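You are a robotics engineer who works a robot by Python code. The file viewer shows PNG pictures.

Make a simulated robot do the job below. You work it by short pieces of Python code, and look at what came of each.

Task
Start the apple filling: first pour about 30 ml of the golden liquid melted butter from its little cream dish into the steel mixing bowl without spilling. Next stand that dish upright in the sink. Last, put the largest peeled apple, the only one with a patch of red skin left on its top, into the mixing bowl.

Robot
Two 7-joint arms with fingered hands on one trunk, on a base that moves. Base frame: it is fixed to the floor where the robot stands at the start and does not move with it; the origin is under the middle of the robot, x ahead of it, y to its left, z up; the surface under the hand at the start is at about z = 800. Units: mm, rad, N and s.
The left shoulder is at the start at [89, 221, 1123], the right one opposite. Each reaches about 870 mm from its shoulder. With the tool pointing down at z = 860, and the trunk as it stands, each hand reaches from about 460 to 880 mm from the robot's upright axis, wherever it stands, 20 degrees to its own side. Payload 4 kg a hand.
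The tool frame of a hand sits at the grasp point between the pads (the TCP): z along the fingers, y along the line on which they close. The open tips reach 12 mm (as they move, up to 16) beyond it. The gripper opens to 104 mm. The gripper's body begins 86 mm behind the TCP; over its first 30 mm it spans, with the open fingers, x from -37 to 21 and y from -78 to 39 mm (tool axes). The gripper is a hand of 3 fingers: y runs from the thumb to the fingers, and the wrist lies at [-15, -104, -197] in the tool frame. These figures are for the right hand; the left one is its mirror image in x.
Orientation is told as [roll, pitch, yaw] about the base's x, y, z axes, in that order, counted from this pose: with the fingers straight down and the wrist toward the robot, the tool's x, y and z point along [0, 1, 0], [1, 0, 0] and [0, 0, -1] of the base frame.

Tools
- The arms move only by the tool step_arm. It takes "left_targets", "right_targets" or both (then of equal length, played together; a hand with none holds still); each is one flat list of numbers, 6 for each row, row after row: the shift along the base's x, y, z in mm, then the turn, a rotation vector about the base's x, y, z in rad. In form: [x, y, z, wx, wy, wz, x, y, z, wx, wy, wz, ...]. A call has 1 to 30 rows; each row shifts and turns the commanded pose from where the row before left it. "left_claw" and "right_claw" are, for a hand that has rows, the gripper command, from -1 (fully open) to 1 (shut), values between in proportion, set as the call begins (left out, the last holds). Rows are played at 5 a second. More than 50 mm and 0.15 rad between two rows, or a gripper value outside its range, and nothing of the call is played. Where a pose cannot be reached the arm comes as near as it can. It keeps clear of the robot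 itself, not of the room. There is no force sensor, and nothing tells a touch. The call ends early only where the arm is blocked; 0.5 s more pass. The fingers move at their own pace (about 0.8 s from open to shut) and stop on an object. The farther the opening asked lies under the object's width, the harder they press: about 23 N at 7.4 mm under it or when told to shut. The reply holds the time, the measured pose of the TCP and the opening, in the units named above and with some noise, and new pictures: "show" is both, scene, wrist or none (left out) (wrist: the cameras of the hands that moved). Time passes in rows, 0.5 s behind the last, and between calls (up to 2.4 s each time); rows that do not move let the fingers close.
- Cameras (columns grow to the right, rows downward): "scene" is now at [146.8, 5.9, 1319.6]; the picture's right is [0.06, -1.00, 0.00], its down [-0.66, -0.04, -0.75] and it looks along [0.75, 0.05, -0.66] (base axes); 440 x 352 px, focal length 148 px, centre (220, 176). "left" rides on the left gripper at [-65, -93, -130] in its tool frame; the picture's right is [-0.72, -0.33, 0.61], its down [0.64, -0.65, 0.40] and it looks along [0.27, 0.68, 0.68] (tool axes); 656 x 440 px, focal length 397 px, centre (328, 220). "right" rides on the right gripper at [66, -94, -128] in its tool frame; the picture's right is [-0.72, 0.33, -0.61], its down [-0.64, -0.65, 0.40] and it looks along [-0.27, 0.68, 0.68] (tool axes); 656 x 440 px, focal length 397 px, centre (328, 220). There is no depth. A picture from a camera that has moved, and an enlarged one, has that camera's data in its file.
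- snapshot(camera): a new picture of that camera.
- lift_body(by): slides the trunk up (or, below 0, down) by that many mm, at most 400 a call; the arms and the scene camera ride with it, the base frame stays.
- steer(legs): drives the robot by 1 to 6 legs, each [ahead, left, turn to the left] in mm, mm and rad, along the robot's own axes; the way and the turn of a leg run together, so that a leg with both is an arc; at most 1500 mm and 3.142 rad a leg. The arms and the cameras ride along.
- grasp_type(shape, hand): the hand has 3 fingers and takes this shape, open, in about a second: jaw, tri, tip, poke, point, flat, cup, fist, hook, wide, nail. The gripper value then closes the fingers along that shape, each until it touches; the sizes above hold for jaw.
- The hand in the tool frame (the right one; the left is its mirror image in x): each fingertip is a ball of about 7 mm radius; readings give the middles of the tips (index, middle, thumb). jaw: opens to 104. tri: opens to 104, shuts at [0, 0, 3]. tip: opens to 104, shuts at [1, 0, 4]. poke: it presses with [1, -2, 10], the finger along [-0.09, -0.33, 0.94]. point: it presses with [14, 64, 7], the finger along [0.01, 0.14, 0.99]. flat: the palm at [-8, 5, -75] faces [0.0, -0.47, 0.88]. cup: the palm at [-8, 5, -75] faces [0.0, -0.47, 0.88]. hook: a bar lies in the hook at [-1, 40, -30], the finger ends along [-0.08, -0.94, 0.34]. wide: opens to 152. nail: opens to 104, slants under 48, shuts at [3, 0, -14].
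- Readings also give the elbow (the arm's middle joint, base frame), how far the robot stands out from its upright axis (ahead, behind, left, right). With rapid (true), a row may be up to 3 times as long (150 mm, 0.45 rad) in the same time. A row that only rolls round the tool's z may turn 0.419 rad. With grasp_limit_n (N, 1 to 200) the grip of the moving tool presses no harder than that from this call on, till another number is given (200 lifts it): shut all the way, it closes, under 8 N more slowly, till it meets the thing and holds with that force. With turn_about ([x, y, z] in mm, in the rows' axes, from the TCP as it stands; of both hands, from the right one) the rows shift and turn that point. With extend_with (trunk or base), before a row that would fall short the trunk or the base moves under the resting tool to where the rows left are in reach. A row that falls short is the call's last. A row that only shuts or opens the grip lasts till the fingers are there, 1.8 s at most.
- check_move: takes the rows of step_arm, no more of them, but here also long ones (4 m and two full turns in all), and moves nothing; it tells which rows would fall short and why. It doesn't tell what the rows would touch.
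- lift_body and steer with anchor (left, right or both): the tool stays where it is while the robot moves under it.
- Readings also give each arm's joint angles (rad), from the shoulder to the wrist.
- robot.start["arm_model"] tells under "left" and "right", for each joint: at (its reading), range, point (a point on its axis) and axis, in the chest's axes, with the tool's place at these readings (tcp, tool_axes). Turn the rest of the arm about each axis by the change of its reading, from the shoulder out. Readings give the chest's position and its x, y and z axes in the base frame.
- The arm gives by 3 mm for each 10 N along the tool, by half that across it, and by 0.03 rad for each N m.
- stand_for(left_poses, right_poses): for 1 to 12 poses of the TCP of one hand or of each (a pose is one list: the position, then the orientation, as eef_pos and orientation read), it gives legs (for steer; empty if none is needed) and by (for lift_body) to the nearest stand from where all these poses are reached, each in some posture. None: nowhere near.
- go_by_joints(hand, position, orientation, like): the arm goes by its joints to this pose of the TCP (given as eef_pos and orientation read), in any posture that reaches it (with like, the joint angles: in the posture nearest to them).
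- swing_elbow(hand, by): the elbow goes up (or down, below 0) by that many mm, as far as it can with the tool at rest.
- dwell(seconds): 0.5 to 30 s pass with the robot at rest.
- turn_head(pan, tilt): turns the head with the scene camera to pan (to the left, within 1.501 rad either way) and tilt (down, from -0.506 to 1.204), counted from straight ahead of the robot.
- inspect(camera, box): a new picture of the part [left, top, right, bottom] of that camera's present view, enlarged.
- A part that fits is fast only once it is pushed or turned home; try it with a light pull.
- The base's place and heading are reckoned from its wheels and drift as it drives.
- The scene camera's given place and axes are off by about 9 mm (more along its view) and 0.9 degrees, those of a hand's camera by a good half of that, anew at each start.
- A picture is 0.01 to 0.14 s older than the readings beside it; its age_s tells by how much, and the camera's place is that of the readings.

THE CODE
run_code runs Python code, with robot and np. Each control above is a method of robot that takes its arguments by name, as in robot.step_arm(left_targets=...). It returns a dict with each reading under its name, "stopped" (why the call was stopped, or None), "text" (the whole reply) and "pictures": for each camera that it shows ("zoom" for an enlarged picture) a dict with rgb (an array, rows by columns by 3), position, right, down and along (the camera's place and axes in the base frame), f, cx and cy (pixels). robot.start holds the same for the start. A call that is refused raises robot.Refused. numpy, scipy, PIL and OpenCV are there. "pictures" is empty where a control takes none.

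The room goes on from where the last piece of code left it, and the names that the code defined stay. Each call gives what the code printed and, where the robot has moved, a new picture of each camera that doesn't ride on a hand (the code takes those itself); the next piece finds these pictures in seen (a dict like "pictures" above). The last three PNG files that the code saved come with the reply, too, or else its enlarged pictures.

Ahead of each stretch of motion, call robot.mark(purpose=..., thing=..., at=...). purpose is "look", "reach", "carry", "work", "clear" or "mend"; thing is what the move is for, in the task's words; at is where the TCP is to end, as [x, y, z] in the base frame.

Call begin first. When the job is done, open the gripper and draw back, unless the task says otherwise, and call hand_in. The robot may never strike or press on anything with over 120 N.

Request:
begin()

```text
The code runs in /workdir/runs/start0.
time_s: 0.0
left_eef_pos: [541.2, 287.3, 1185.2]
left_orientation: [0.0, 0.002, -0.001]
left_finger_gap: 103.7
left_shape: jaw
left_fingertips: [[-5.4, 57.7, 3.5], [10.9, 59.2, 4.2], [0.1, -59.1, 2.5]]
left_joint angles: [1.201, 1.21, -0.272, 1.826, 1.3, -1.909, 0.681]
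left_elbow: [288.9, 470.6, 1155.3]
right_eef_pos: [537.5, -229.8, 1152.1]
right_orientation: [0.002, -0.001, 0.0]
right_finger_gap: 103.5
right_shape: jaw
right_fingertips: [[6.5, 57.9, 3.0], [-10.6, 59.0, 4.3], [-0.1, -59.6, 2.0]]
right_joint angles: [1.614, 1.447, -0.976, 1.962, 1.527, -1.515, 0.92]
right_elbow: [242.2, -481.9, 1238.7]
trunk travel left (down, up): [-525.0, 415.0]
robot x, y, heading: [-0.9, -0.3, 0.001]
stands out: [616.0, 305.0, 552.0, 549.0]
chest position: [3.9, 0.4, 1108.6]
chest axes: [[1.0, 0.0, -0.0025], [0.0, 1.0, -0.0001], [0.0025, 0.0001, 1.0]]
head pan, tilt: [0.061, 0.721]
at 0 s; pictures: scene
```

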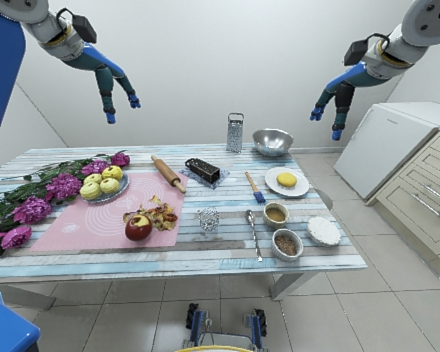

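```python
import numpy as np
from PIL import Image
print(robot.start.keys())
p=robot.start['pictures']['scene']
print({k:v for k,v in p.items() if k!='rgb'})
print(robot.start['arm_model'])
def save(pic,name,scale=1):
    im=Image.fromarray(np.asarray(pic['rgb']).astype(np.uint8))
    if scale!=1: im=im.resize((int(im.width*scale),int(im.height*scale)),Image.LANCZOS)
    im.save(name)
r=robot.inspect(camera='scene',box=[240,180,360,276])
z1=r['pictures']['zoom']; print({k:v for k,v in z1.items() if k!='rgb'}, z1['rgb'].shape); save(z1,'a.png')
r=robot.inspect(camera='scene',box=[60,145,160,225])
z2=r['pictures']['zoom']; save(z2,'b.png')
r=robot.inspect(camera='scene',box=[210,100,330,196])
z3=r['pictures']['zoom']; save(z3,'c.png')
```

```text
dict_keys(['stopped', 'text', 'time_s', 'left_eef_pos', 'left_orientation', 'left_finger_gap', 'left_shape', 'left_fingertips', 'left_joint angles', 'left_elbow', 'right_eef_pos', 'right_orientation', 'right_finger_gap', 'right_shape', 'right_fingertips', 'right_joint angles', 'right_elbow', 'trunk travel left (down, up)', 'robot x, y, heading', 'stands out', 'chest position', 'chest axes', 'head pan, tilt', 'pictures', 'arm_model'])
{'position': array([ 146.8,    5.9, 1319.6]), 'right': array([ 0.0619, -0.9981,  0.    ]), 'down': array([-0.6612, -0.041 , -0.7491]), 'along': array([ 0.7477,  0.0464, -0.6624]), 'f': 147.6, 'cx': 220.0, 'cy': 176.0, 'age_s': 0.09}
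{'left': {'at': [1.20131, 1.20916, -0.27245, 1.82527, 1.29957, -1.90991, 0.68155], 'range': [[-1.15192, 2.96706], [-0.40143, 2.56563], [-2.56563, 2.56563], [0.03491, 2.51327], [-2.86234, 2.86234], [-2.00713, 2.00713], [-3.00197, 3.00197]], 'point': [[67.3, 154.9, 1.0], [86.5, 221.0, 13.7], [141.5, 299.6, 15.9], [286.2, 471.1, 43.1], [346.1, 431.0, 121.8], [429.2, 301.8, 275.8], [462.5, 301.8, 232.0]], 'axis': [[0.0007, -0.9553, -0.2956], [0.3589, -0.2757, 0.8917], [-0.573, -0.8193, -0.0227], [0.6131, -0.4101, -0.6752], [-0.3821, 0.5941, -0.7078], [-0.5018, -0.7766, -0.3809], [-0.6046, 0.0, 0.7965]], 'slides': [False, False, False, False, False, False, False], 'tcp': [534.4, 286.6, 79.0], 'tool_axes': [[0.0001, 1.0, 0.0], [1.0, -0.0001, 0.0035], [0.0035, 0.0, -1.0]]}, 'right': {'at': [1.6146, 1.44705, -0.97599, 1.96192, 1.52629, -1.5146, 0.91909], 'range': [[-1.15192, 2.96706], [-0.40143, 2.56563], [-2.56563, 2.56563], [0.03491, 2.51327], [-2.86234, 2.86234], [-2.00713, 2.00713], [-3.00197, 3.00197]], 'point': [[67.3, -155.1, 1.0], [87.9, -218.7, 21.7], [127.3, -301.8, 49.3], [241.0, -480.7, 127.7], [313.7, -417.8, 174.1], [426.2, -245.3, 244.3], [459.5, -245.3, 200.5]], 'axis': [[-0.0007, -0.9554, 0.2954], [0.0461, -0.2951, -0.9543], [0.4102, -0.8655, 0.2875], [-0.5486, 0.0177, 0.8359], [0.5171, 0.7928, 0.3226], [0.6319, -0.6079, 0.4808], [0.6054, -0.0002, -0.7959]], 'slides': [False, False, False, False, False, False, False], 'tcp': [531.5, -230.2, 47.5], 'tool_axes': [[0.0014, 1.0, 0.0008], [1.0, -0.0014, 0.0045], [0.0045, 0.0008, -1.0]]}}
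{'position': array([ 146.8,    5.9, 1319.6]), 'right': array([ 0.0619, -0.9981,  0.    ]), 'down': array([-0.6612, -0.041 , -0.7491]), 'along': array([ 0.7477,  0.0464, -0.6624]), 'f': 541.3, 'cx': -73.3, 'cy': -14.7, 'age_s': 0.09} (352, 440, 3)
at 0 s; pictures: a.png, b.png, c.png
```

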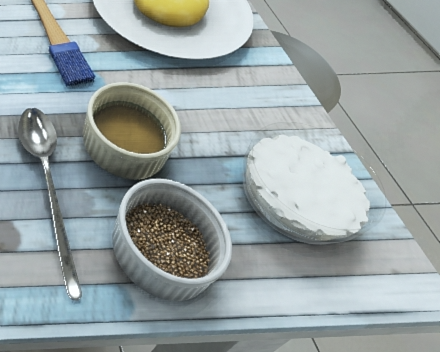

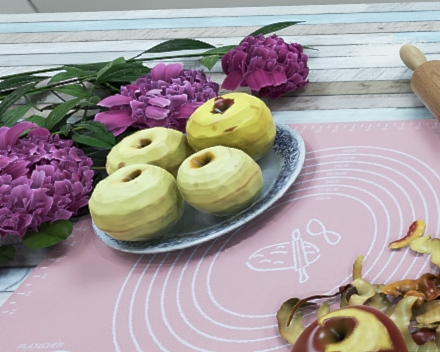

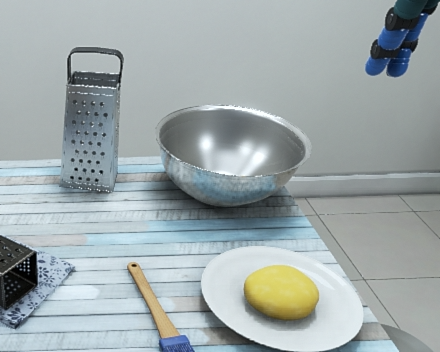

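```python
Z={}
def zoom(name,box,cam='scene',scale=2):
    r=robot.inspect(camera=cam,box=box)
    z=r['pictures']['zoom']; Z[name]=z; save(z,name+'.png',scale); return z
zoom('dish0',[250,195,310,243])
zoom('bowl0',[240,115,305,167])
zoom('apple0',[75,152,135,200])
S0=robot.snapshot(camera='scene')['pictures']['scene']
```

```text
at 0 s; pictures: dish0.png, bowl0.png, apple0.png
```

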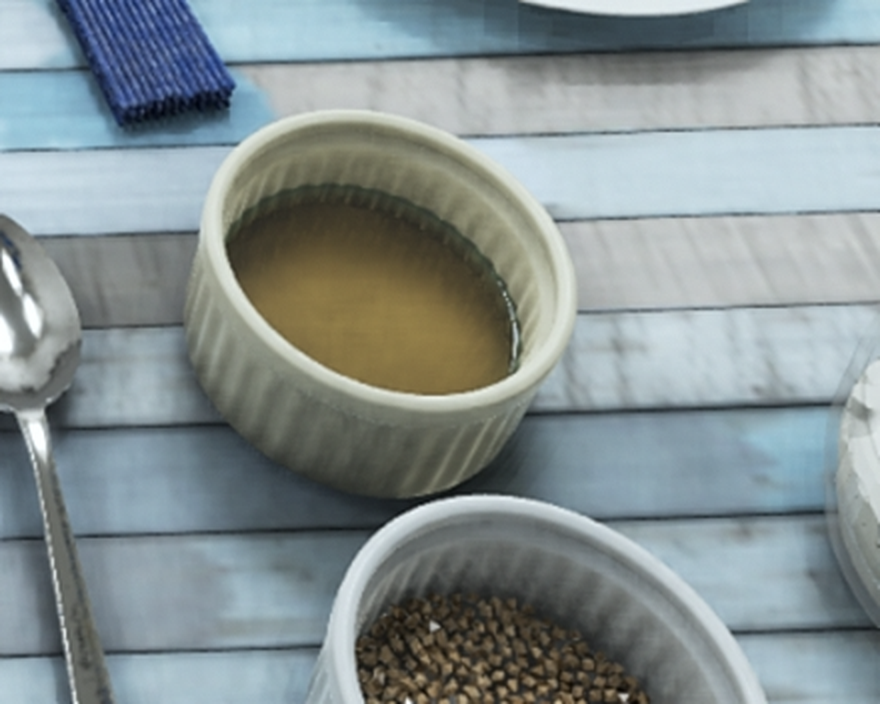

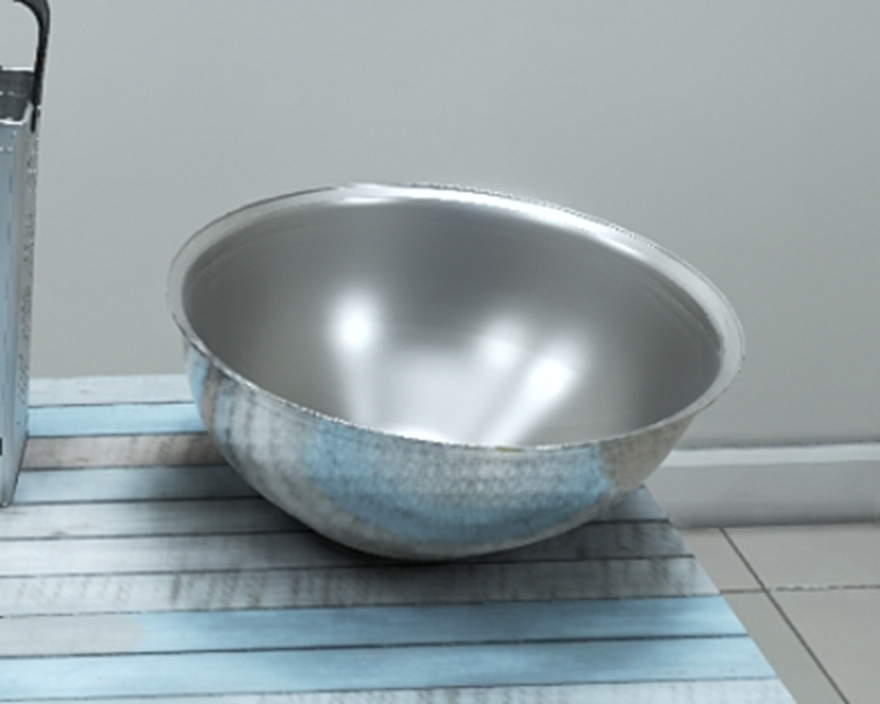

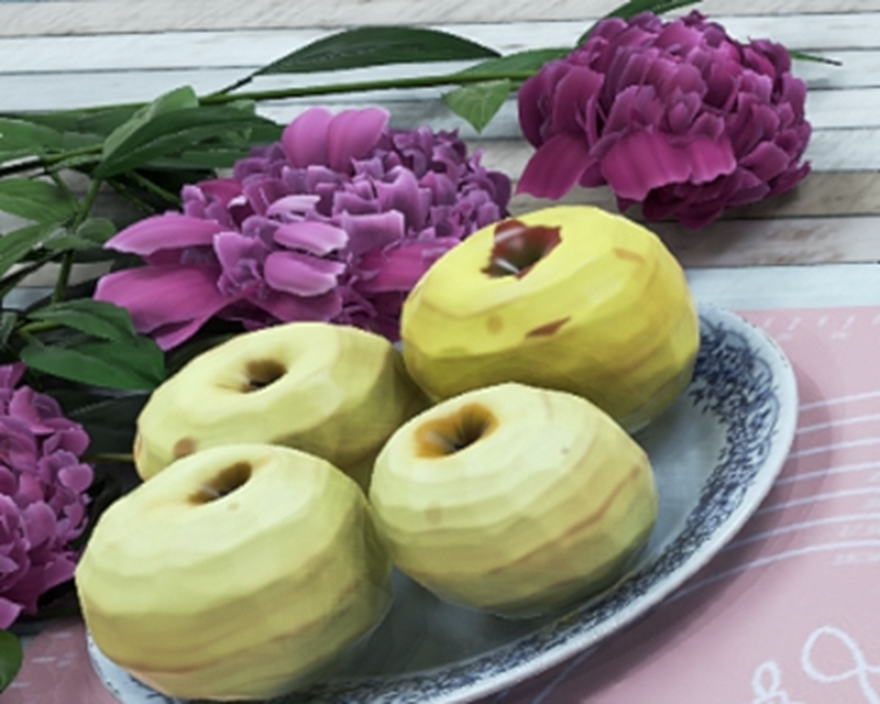

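```python
robot.mark(purpose='look',thing='sink',at=[537,-230,1152])
r=robot.turn_head(pan=-1.3,tilt=0.5)
print(r['text'])
S1=r['pictures']['scene']; save(S1,'s1.png',3)
```

```text
time_s: 1.9
left_eef_pos: [541.4, 287.3, 1185.4]
left_orientation: [0.0, 0.002, -0.001]
left_finger_gap: 103.7
left_shape: jaw
left_fingertips: [[-5.4, 57.7, 3.5], [10.9, 59.2, 4.2], [0.1, -59.1, 2.5]]
left_joint angles: [1.203, 1.208, -0.274, 1.824, 1.3, -1.911, 0.681]
left_elbow: [289.2, 470.7, 1151.7]
right_eef_pos: [537.7, -229.8, 1151.7]
right_orientation: [0.002, 0.001, 0.0]
right_finger_gap: 103.5
right_shape: jaw
right_fingertips: [[6.5, 57.9, 3.0], [-10.6, 59.0, 4.3], [-0.1, -59.6, 2.0]]
right_joint angles: [1.614, 1.445, -0.976, 1.962, 1.525, -1.515, 0.918]
right_elbow: [241.8, -477.2, 1237.5]
trunk travel left (down, up): [-525.0, 415.0]
robot x, y, heading: [-0.9, -0.3, 0.001]
stands out: [617.0, 305.0, 551.0, 548.0]
chest position: [3.9, 0.4, 1108.6]
chest axes: [[1.0, 0.0, -0.0024], [0.0, 1.0, 0.0], [0.0024, 0.0, 1.0]]
head pan, tilt: [-1.302, 0.501]
at 2 s; pictures: scene, s1.png
```

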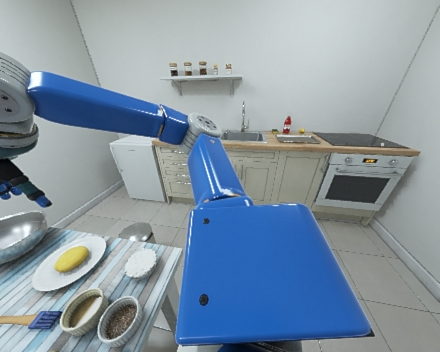

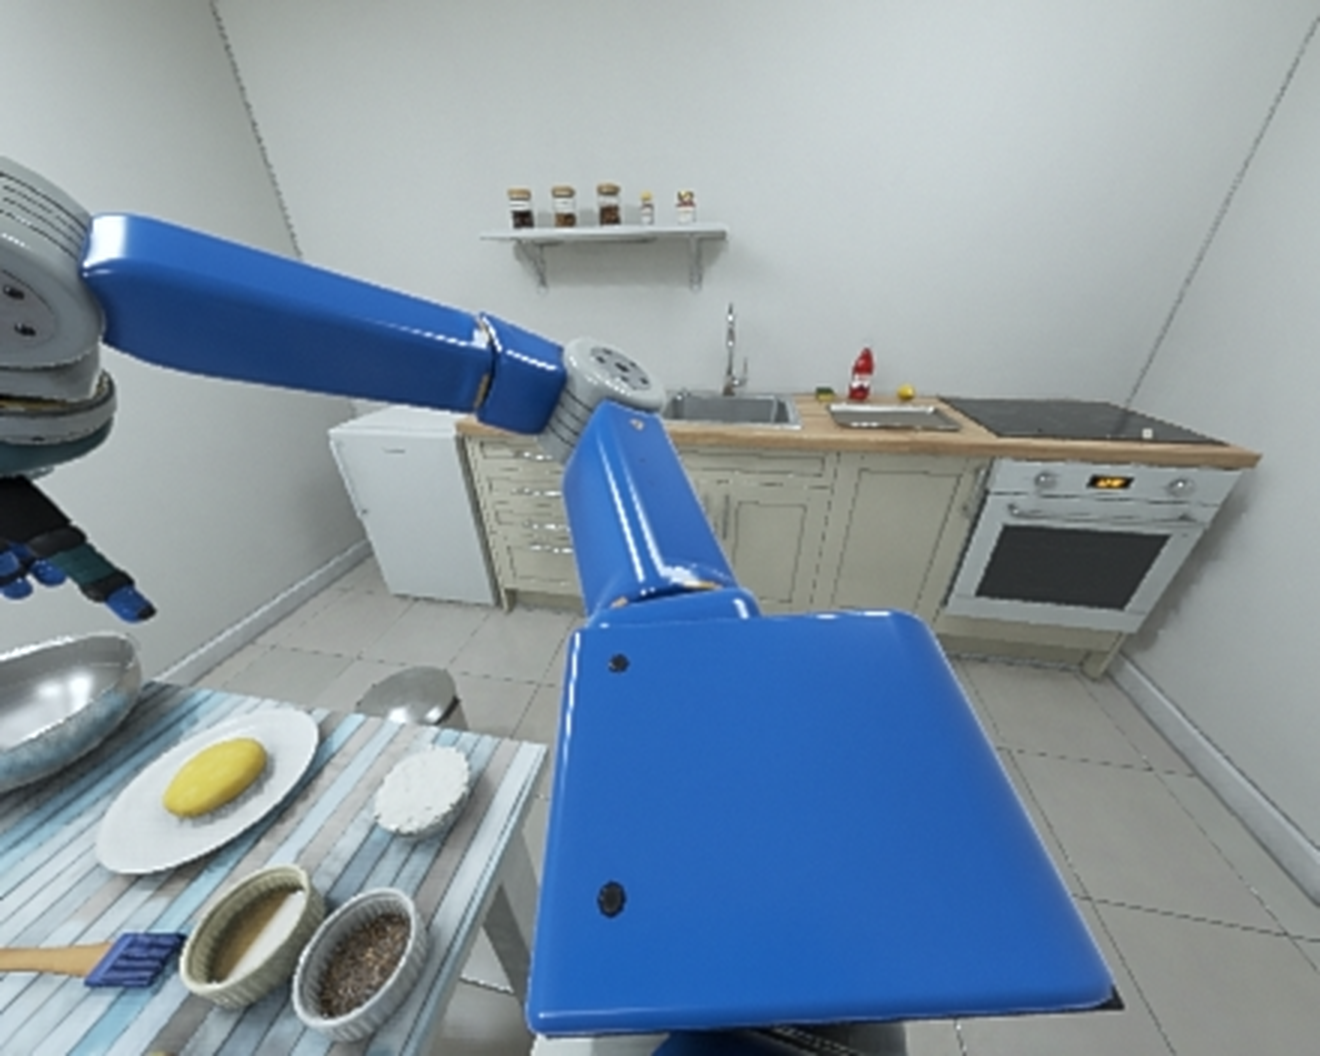

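```python
print({k:v for k,v in S1.items() if k!='rgb'})
zoom('sink1',[205,95,285,159])
zoom('dish1',[50,280,130,344])
zoom('bin1',[100,200,200,280])
```

```text
{'position': array([  80.5,  -98.5, 1341.6]), 'right': array([-0.964 , -0.2658,  0.0024]), 'down': array([-0.1296,  0.4623, -0.8772]), 'along': array([ 0.232 , -0.846 , -0.4801]), 'f': 147.6, 'cx': 220.0, 'cy': 176.0, 'age_s': 0.097}
at 2 s; pictures: sink1.png, dish1.png, bin1.png
```

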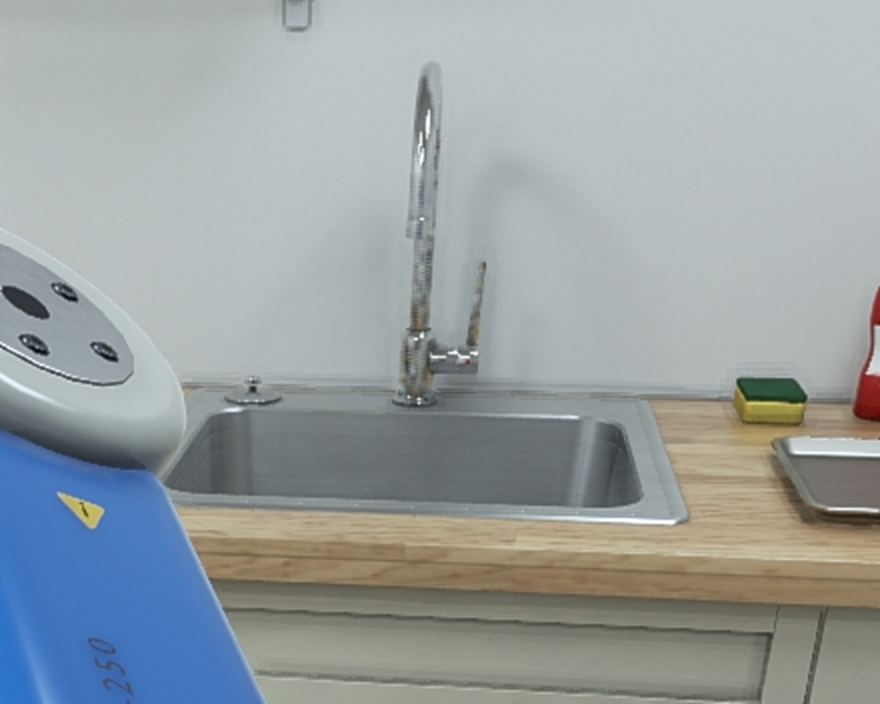

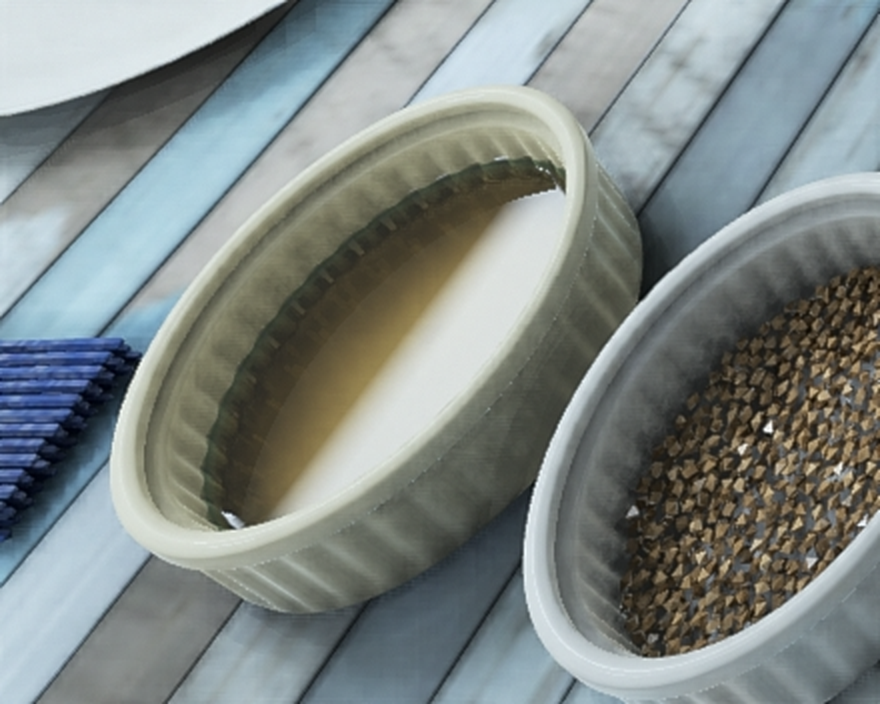

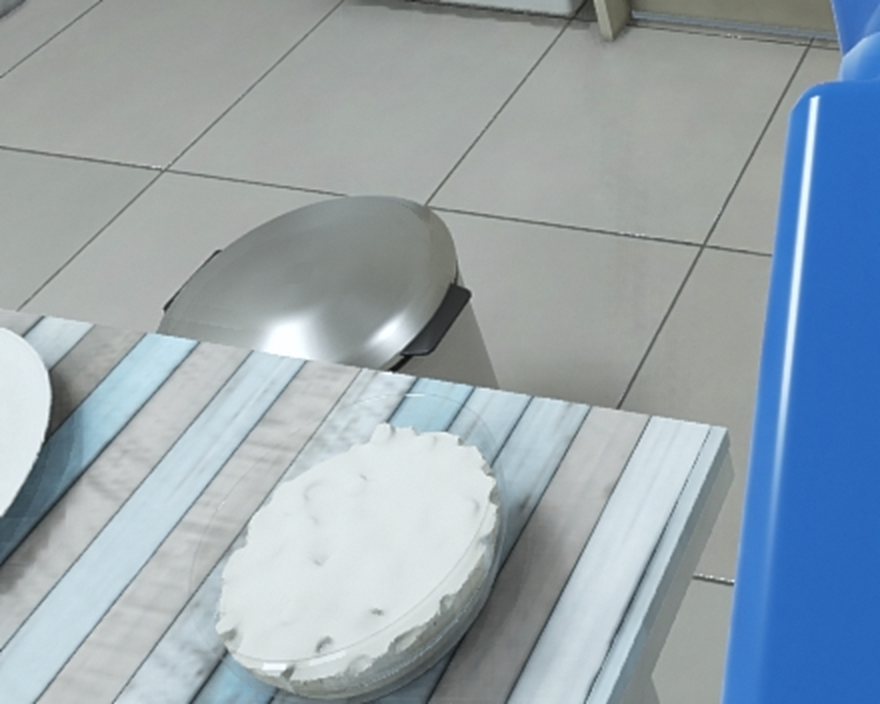

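```python
R0=robot.snapshot(camera='right')['pictures']['right']; save(R0,'r0.png',1.5)
L0=robot.snapshot(camera='left')['pictures']['left']; save(L0,'l0.png',1.5)
for P in (R0,L0): print({k:v for k,v in P.items() if k!='rgb'})
def ray(P,u,v,s=1):
    d=np.array(P['along'])+np.array(P['right'])*(u/s-P['cx'])/P['f']+np.array(P['down'])*(v/s-P['cy'])/P['f']
    return np.array(P['position'],float), d/np.linalg.norm(d)
def atz(P,u,v,z,s=1):
    o,d=ray(P,u,v,s); return o+d*(z-o[2])/d[2]
def proj(P,X,s=1):
    X=np.atleast_2d(X)-np.array(P['position'])
    w=X@np.array(P['along'])
    return np.stack([(X@np.array(P['right'])/w*P['f']+P['cx'])*s,(X@np.array(P['down'])/w*P['f']+P['cy'])*s],1)
def tri(*obs):
    A=np.zeros((3,3));b=np.zeros(3);rs=[]
    for ob in obs:
        o,d=ray(*ob); M=np.eye(3)-np.outer(d,d); A+=M; b+=M@o; rs.append((o,M))
    X=np.linalg.solve(A,b)
    return X,[round(float(np.linalg.norm(M@(X-o))),1) for o,M in rs]
np.set_printoptions(precision=3,suppress=True)
print('dish',atz(Z['dish0'],388,258,850,2),atz(Z['dish1'],355,320,850,2))
print('bowl',atz(Z['bowl0'],456,316,900,2))
print('apple',atz(Z['apple0'],520,250,880,2))
print('table corner',atz(S0,367,265,800),atz(Z['bin1'],728,428,800,2),tri((S0,367,265.5),(Z['bin1'],728,428,2)))
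```

```text
{'position': array([ 442.4, -162.9, 1281.4]), 'right': array([ 0.3248, -0.7204,  0.6128]), 'down': array([-0.6538, -0.6392, -0.4049]), 'along': array([ 0.6834, -0.2692, -0.6786]), 'f': 396.9, 'cx': 328.0, 'cy': 220.0, 'age_s': 0.074}
{'position': array([ 446.8,  220.2, 1315.5]), 'right': array([-0.3274, -0.7196, -0.6123]), 'down': array([-0.6538,  0.6403, -0.403 ]), 'along': array([ 0.6821,  0.2684, -0.6802]), 'f': 396.9, 'cx': 328.0, 'cy': 220.0, 'age_s': 0.077}
dish [ 483.202 -185.388  850.   ] [ 472.233 -168.465  850.   ]
bowl [ 982.641 -266.615  900.   ]
apple [660.57  558.935 880.   ]
table corner [ 338.326 -447.6    800.   ] [ 324.864 -425.88   800.   ] (array([ 314.192, -405.33 ,  841.209]), [7.6, 7.6])
at 2 s; pictures: r0.png, l0.png
```

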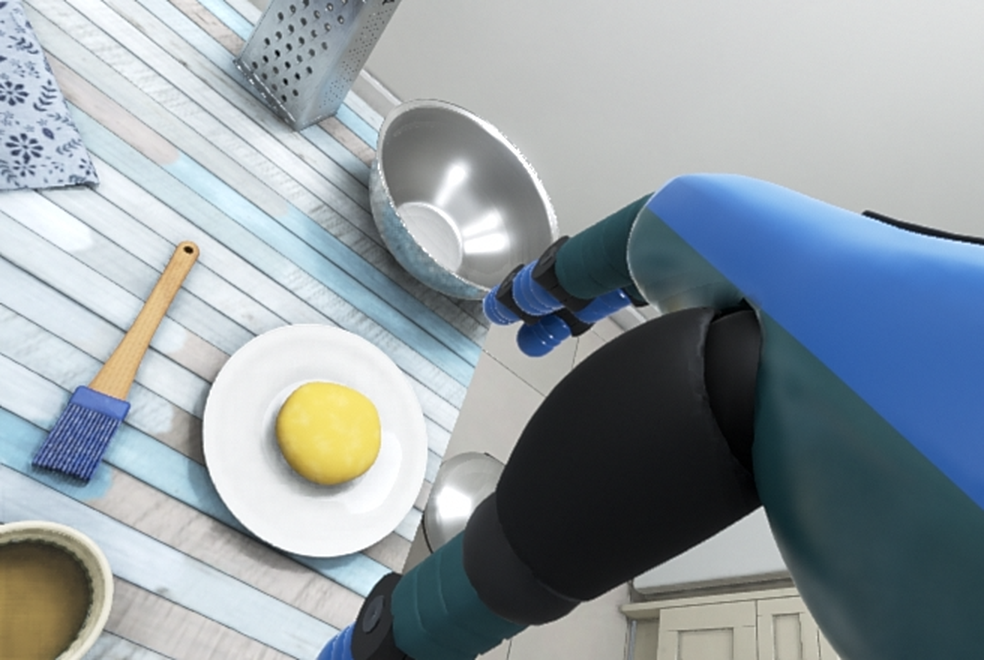

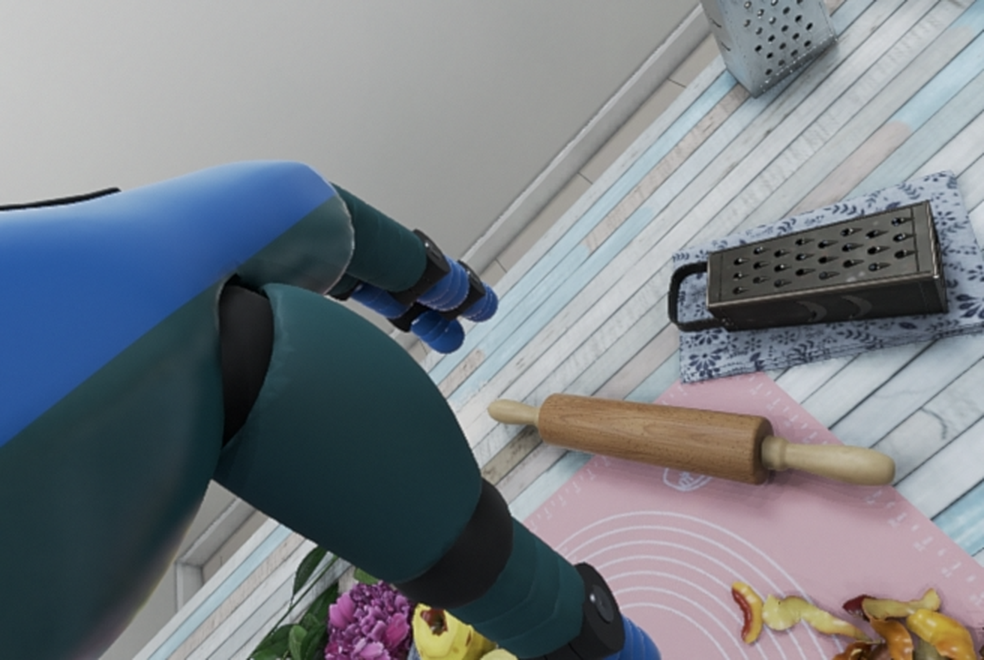

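```python
zoom('r_dish',[0,280,164,390+50],'right')
zoom('r_bowl',[220,50,400,210],'right')
save(z3,'z3.png',3)
for n in ['r_dish','r_bowl']: print(Z[n]['rgb'].shape,{k:v for k,v in Z[n].items() if k!='rgb'})
```

```text
(440, 656, 3) {'position': array([ 442.4, -162.9, 1281.4]), 'right': array([ 0.325, -0.72 ,  0.613]), 'down': array([-0.654, -0.639, -0.405]), 'along': array([ 0.683, -0.269, -0.679]), 'f': 1091.3, 'cx': 902.0, 'cy': -165.0, 'age_s': 0.074}
(440, 656, 3) {'position': array([ 442.4, -162.9, 1281.4]), 'right': array([ 0.325, -0.72 ,  0.613]), 'down': array([-0.654, -0.639, -0.405]), 'along': array([ 0.683, -0.269, -0.679]), 'f': 1091.3, 'cx': 377.5, 'cy': 467.5, 'age_s': 0.074}
at 2 s; pictures: r_dish.png, r_bowl.png, z3.png
```

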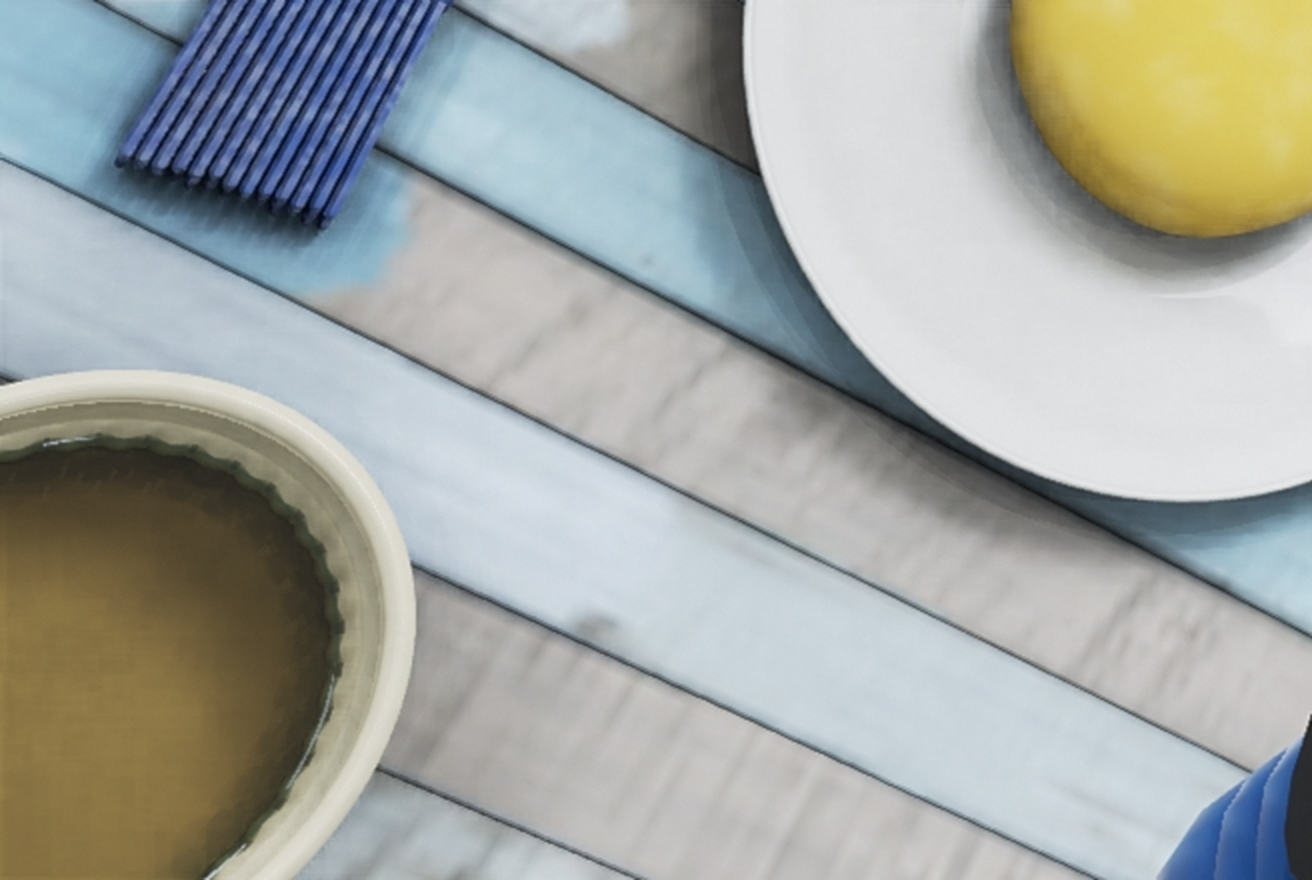

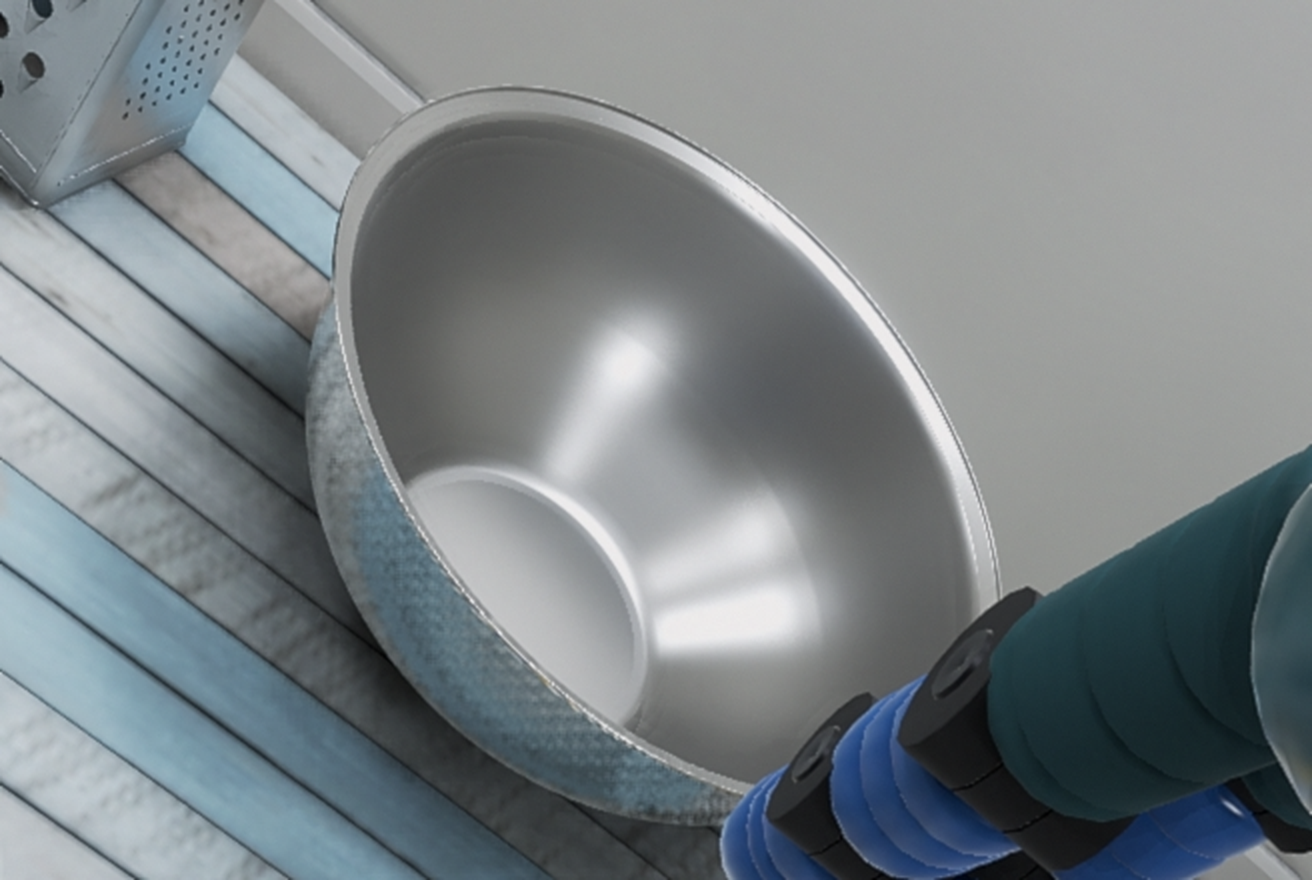

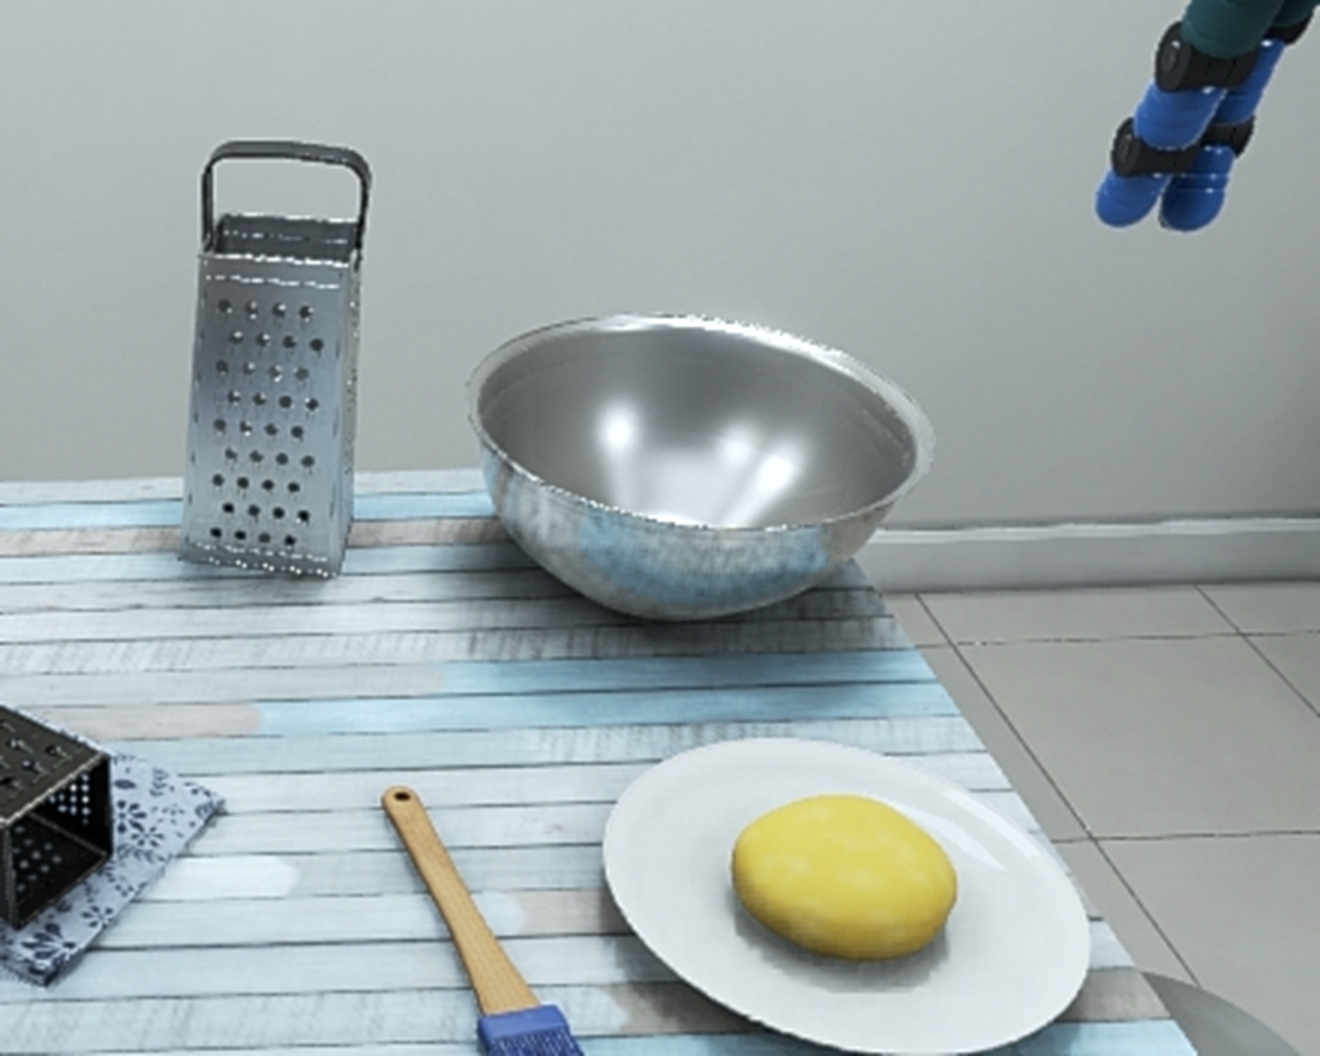

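```python
from scipy.optimize import least_squares
from scipy.spatial.transform import Rotation as Rot
print('brush hole',tri((z3,401,796,3),(R0,188,250,1.5)))
print('cloth corner',tri((z3,226,805,3),(R0,99,184,1.5)))
print('grater corner',tri((z3,338,577,3),(Z['r_bowl'],40,208,2),(L0,755,98,1.5)))
print('grater corner',tri((z3,338,577,3),(Z['r_bowl'],40,208,2)))
print('grater cornerL',tri((z3,180,560,3),(R0,234,62,1.5),(L0,755,98,1.5)))
print('brush tip',tri((Z['dish0'],232,92,2),(Z['r_dish'],325,222,2),(Z['dish1'],125,342,2)))
print('blue patch',tri((Z['dish0'],272,115,2),(Z['r_dish'],310,298,2)))
print('index tip',proj(z3,[537.5+57.9,-229.8+6.5,1152.1-3],3),proj(z3,[537.5+59,-229.8-10.6,1152.1-4.3],3))
print('index tip R',proj(Z['r_bowl'],[537.7+57.9,-229.8+6.5,1151.7-3],2),proj(R0,[537.7+57.9,-229.8+6.5,1151.7-3],1.5),proj(R0,[537.7+59,-229.8-10.6,1151.7-4.3],1.5))
def circ_fit(obs,x0,fixz=None):
    def res(x):
        z=x[2] if fixz is None else fixz
        out=[]
        for P,pts,s in obs:
            for u,v in pts:
                X=atz(P,u,v,z,s); out.append(np.hypot(X[0]-x[0],X[1]-x[1])-x[3])
        return np.array(out)
    f=least_squares(res,x0); return f.x,np.std(f.fun)
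bowl_s=[(167,290),(200,232),(280,195),(400,181),(520,195),(620,228),(700,277),(745,345),(715,400),(620,440),(500,450),(380,432),(260,392),(190,340)]
bowl_r=[(333,270),(350,180),(420,105),(510,85),(620,105),(740,175),(860,285),(950,430),(998,570),(640,742),(550,682),(450,572),(380,450),(345,350)]
print('bowl',circ_fit([(Z['bowl0'],bowl_s,2),(Z['r_bowl'],bowl_r,2)],[980,-260,900,120]))
d0=[(200,235),(215,175),(270,125),(345,109),(430,125),(510,175),(560,235),(577,290)]
d1=[(111,470),(125,390),(180,295),(260,210),(350,140),(430,98),(505,85),(560,105)]
dr=[(0,388),(120,369),(220,382),(310,425),(380,500),(415,600),(400,710),(360,795),(300,875)]
print('dish',circ_fit([(Z['dish0'],d0,2),(Z['r_dish'],dr,2)],[480,-180,850,45]))
print('dish',circ_fit([(Z['dish0'],d0,2),(Z['r_dish'],dr,2),(Z['dish1'],d1,2)],[480,-180,850,45]))
for ob in [(Z['dish0'],d0,2),(Z['r_dish'],dr,2),(Z['dish1'],d1,2)]:
    print(circ_fit([ob],[480,-180,850,45],850))
```

```text
brush hole (array([711.571, -84.534, 856.376]), [6.6, 6.6])
cloth corner (array([716.505,  -7.338, 843.641]), [6.9, 6.9])
grater corner (array([1040.154,  -39.468,  733.874]), [49.8, 13.6, 37.9])
grater corner (array([887.049, -65.211, 858.703]), [5.7, 5.7])
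grater cornerL (array([938.879,  27.866, 826.906]), [12.5, 6.0, 7.8])
brush tip (array([ 548.781, -151.863,  829.752]), [9.3, 12.1, 8.1])
blue patch (array([ 533.567, -156.6  ,  850.806]), [9.6, 9.6])
index tip [[1061.807  244.39 ]] [[1123.318  249.099]]
index tip R [[878.638 854.068]] [[525.725 307.924]] [[557.312 337.984]]
bowl (array([ 891.195, -228.187,  952.976,  108.419]), np.float64(5.018920827941137))
dish (array([ 471.415, -167.068,  880.039,   42.228]), np.float64(6.547626500139394))
dish (array([ 472.574, -170.357,  865.779,   42.78 ]), np.float64(7.7970172637739745))
(array([ 484.608, -185.63 ,  864.201,   46.385]), np.float64(0.5242026539094777))
(array([ 479.947, -159.604,  831.465,   44.591]), np.float64(0.19169055348976616))
(array([ 474.393, -172.206,  896.369,   44.407]), np.float64(0.4000149878844206))
at 2 s; pictures: none, as the robot has not moved
```

```python
zoom('s1_tips',[0,160,60,208])
zoom('r_tips',[300,160,420,250],'right')
zoom('l_tips',[236,160,356,250],'left')
```

```text
at 2 s; pictures: s1_tips.png, r_tips.png, l_tips.png
```

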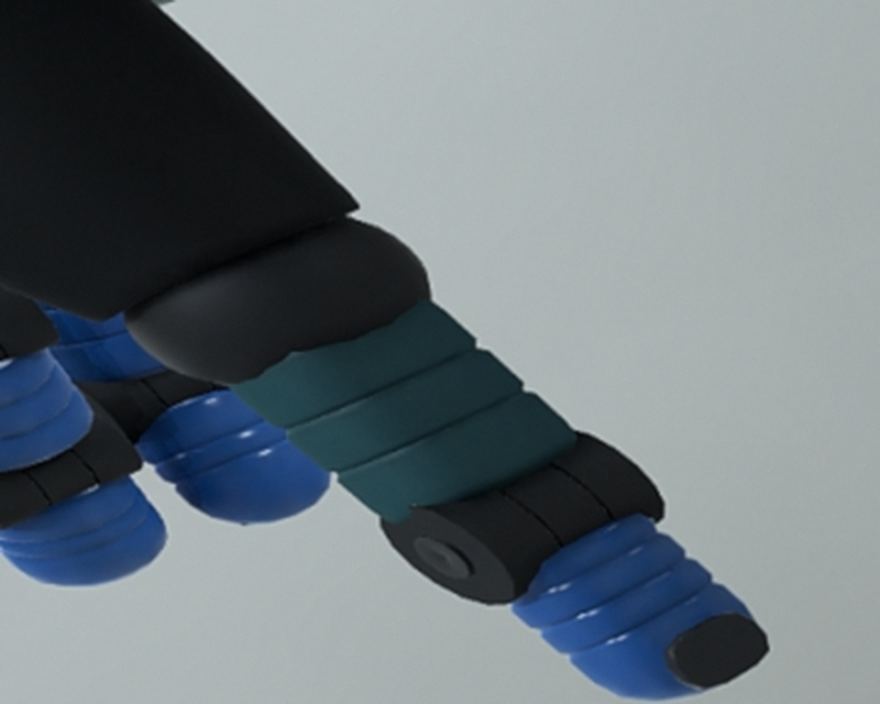

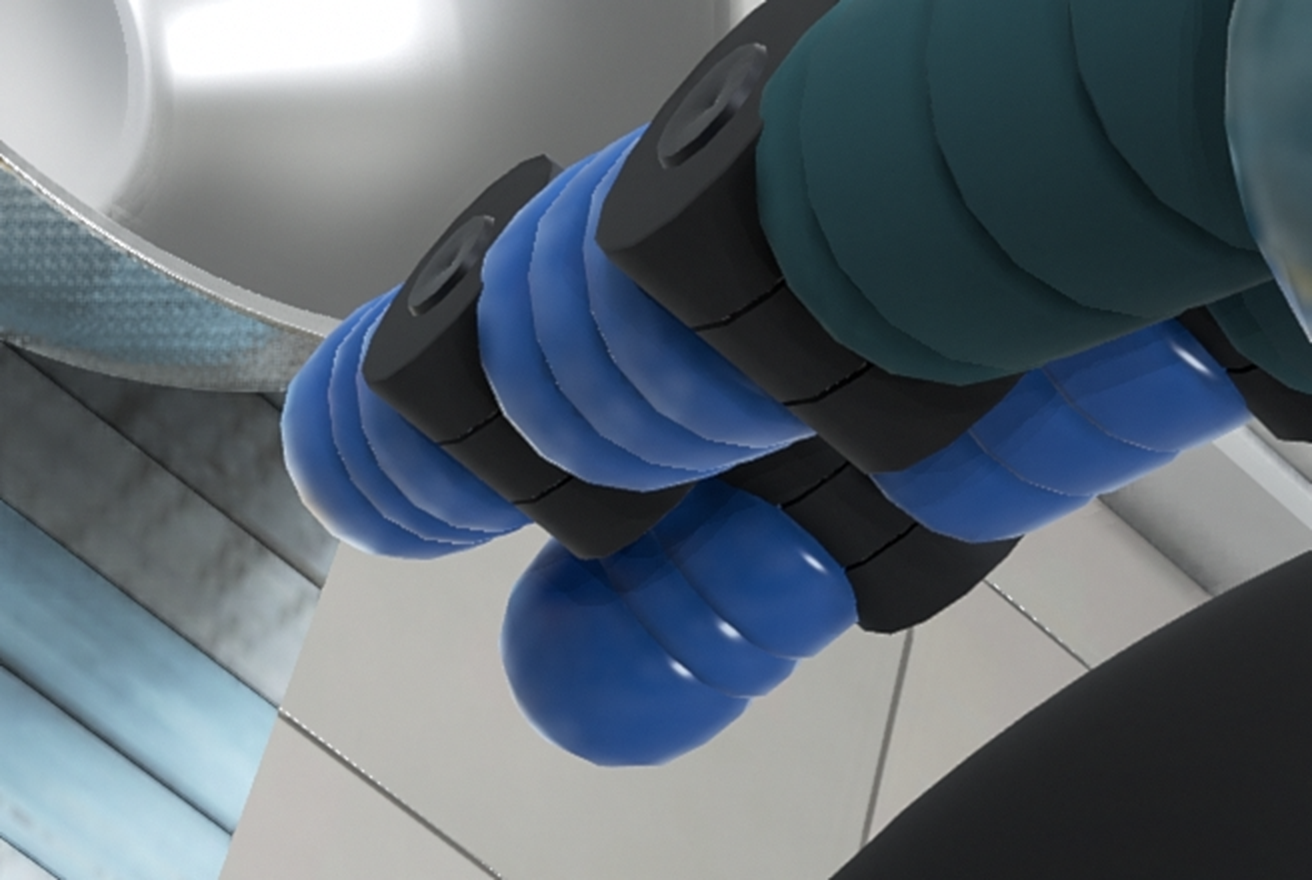

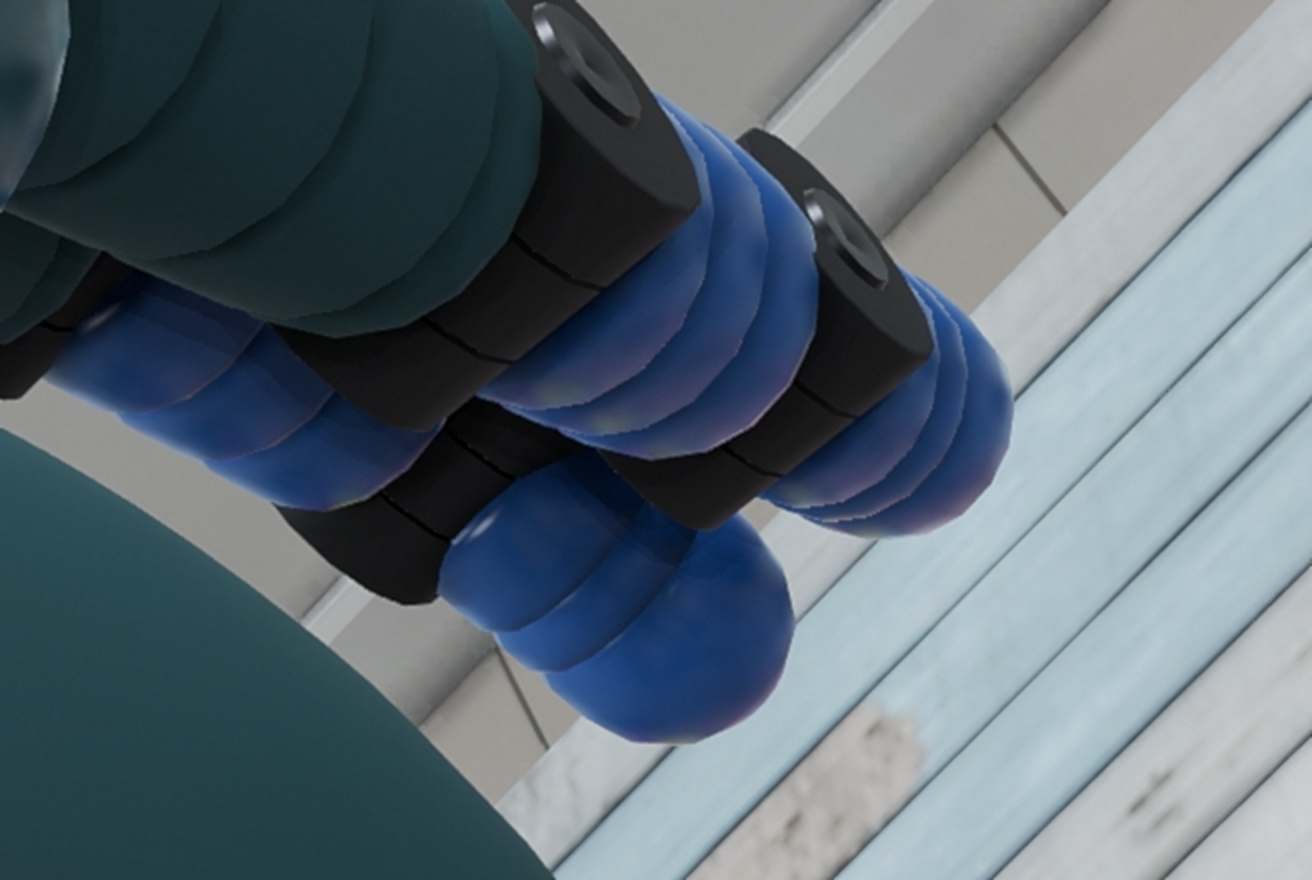

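```python
zoom('s1_cabL',[100,120,210,208])
zoom('s1_cabR',[290,130,430,242])
zoom('s1_bowl',[0,200,80,264])
```

```text
at 2 s; pictures: s1_cabL.png, s1_cabR.png, s1_bowl.png
```

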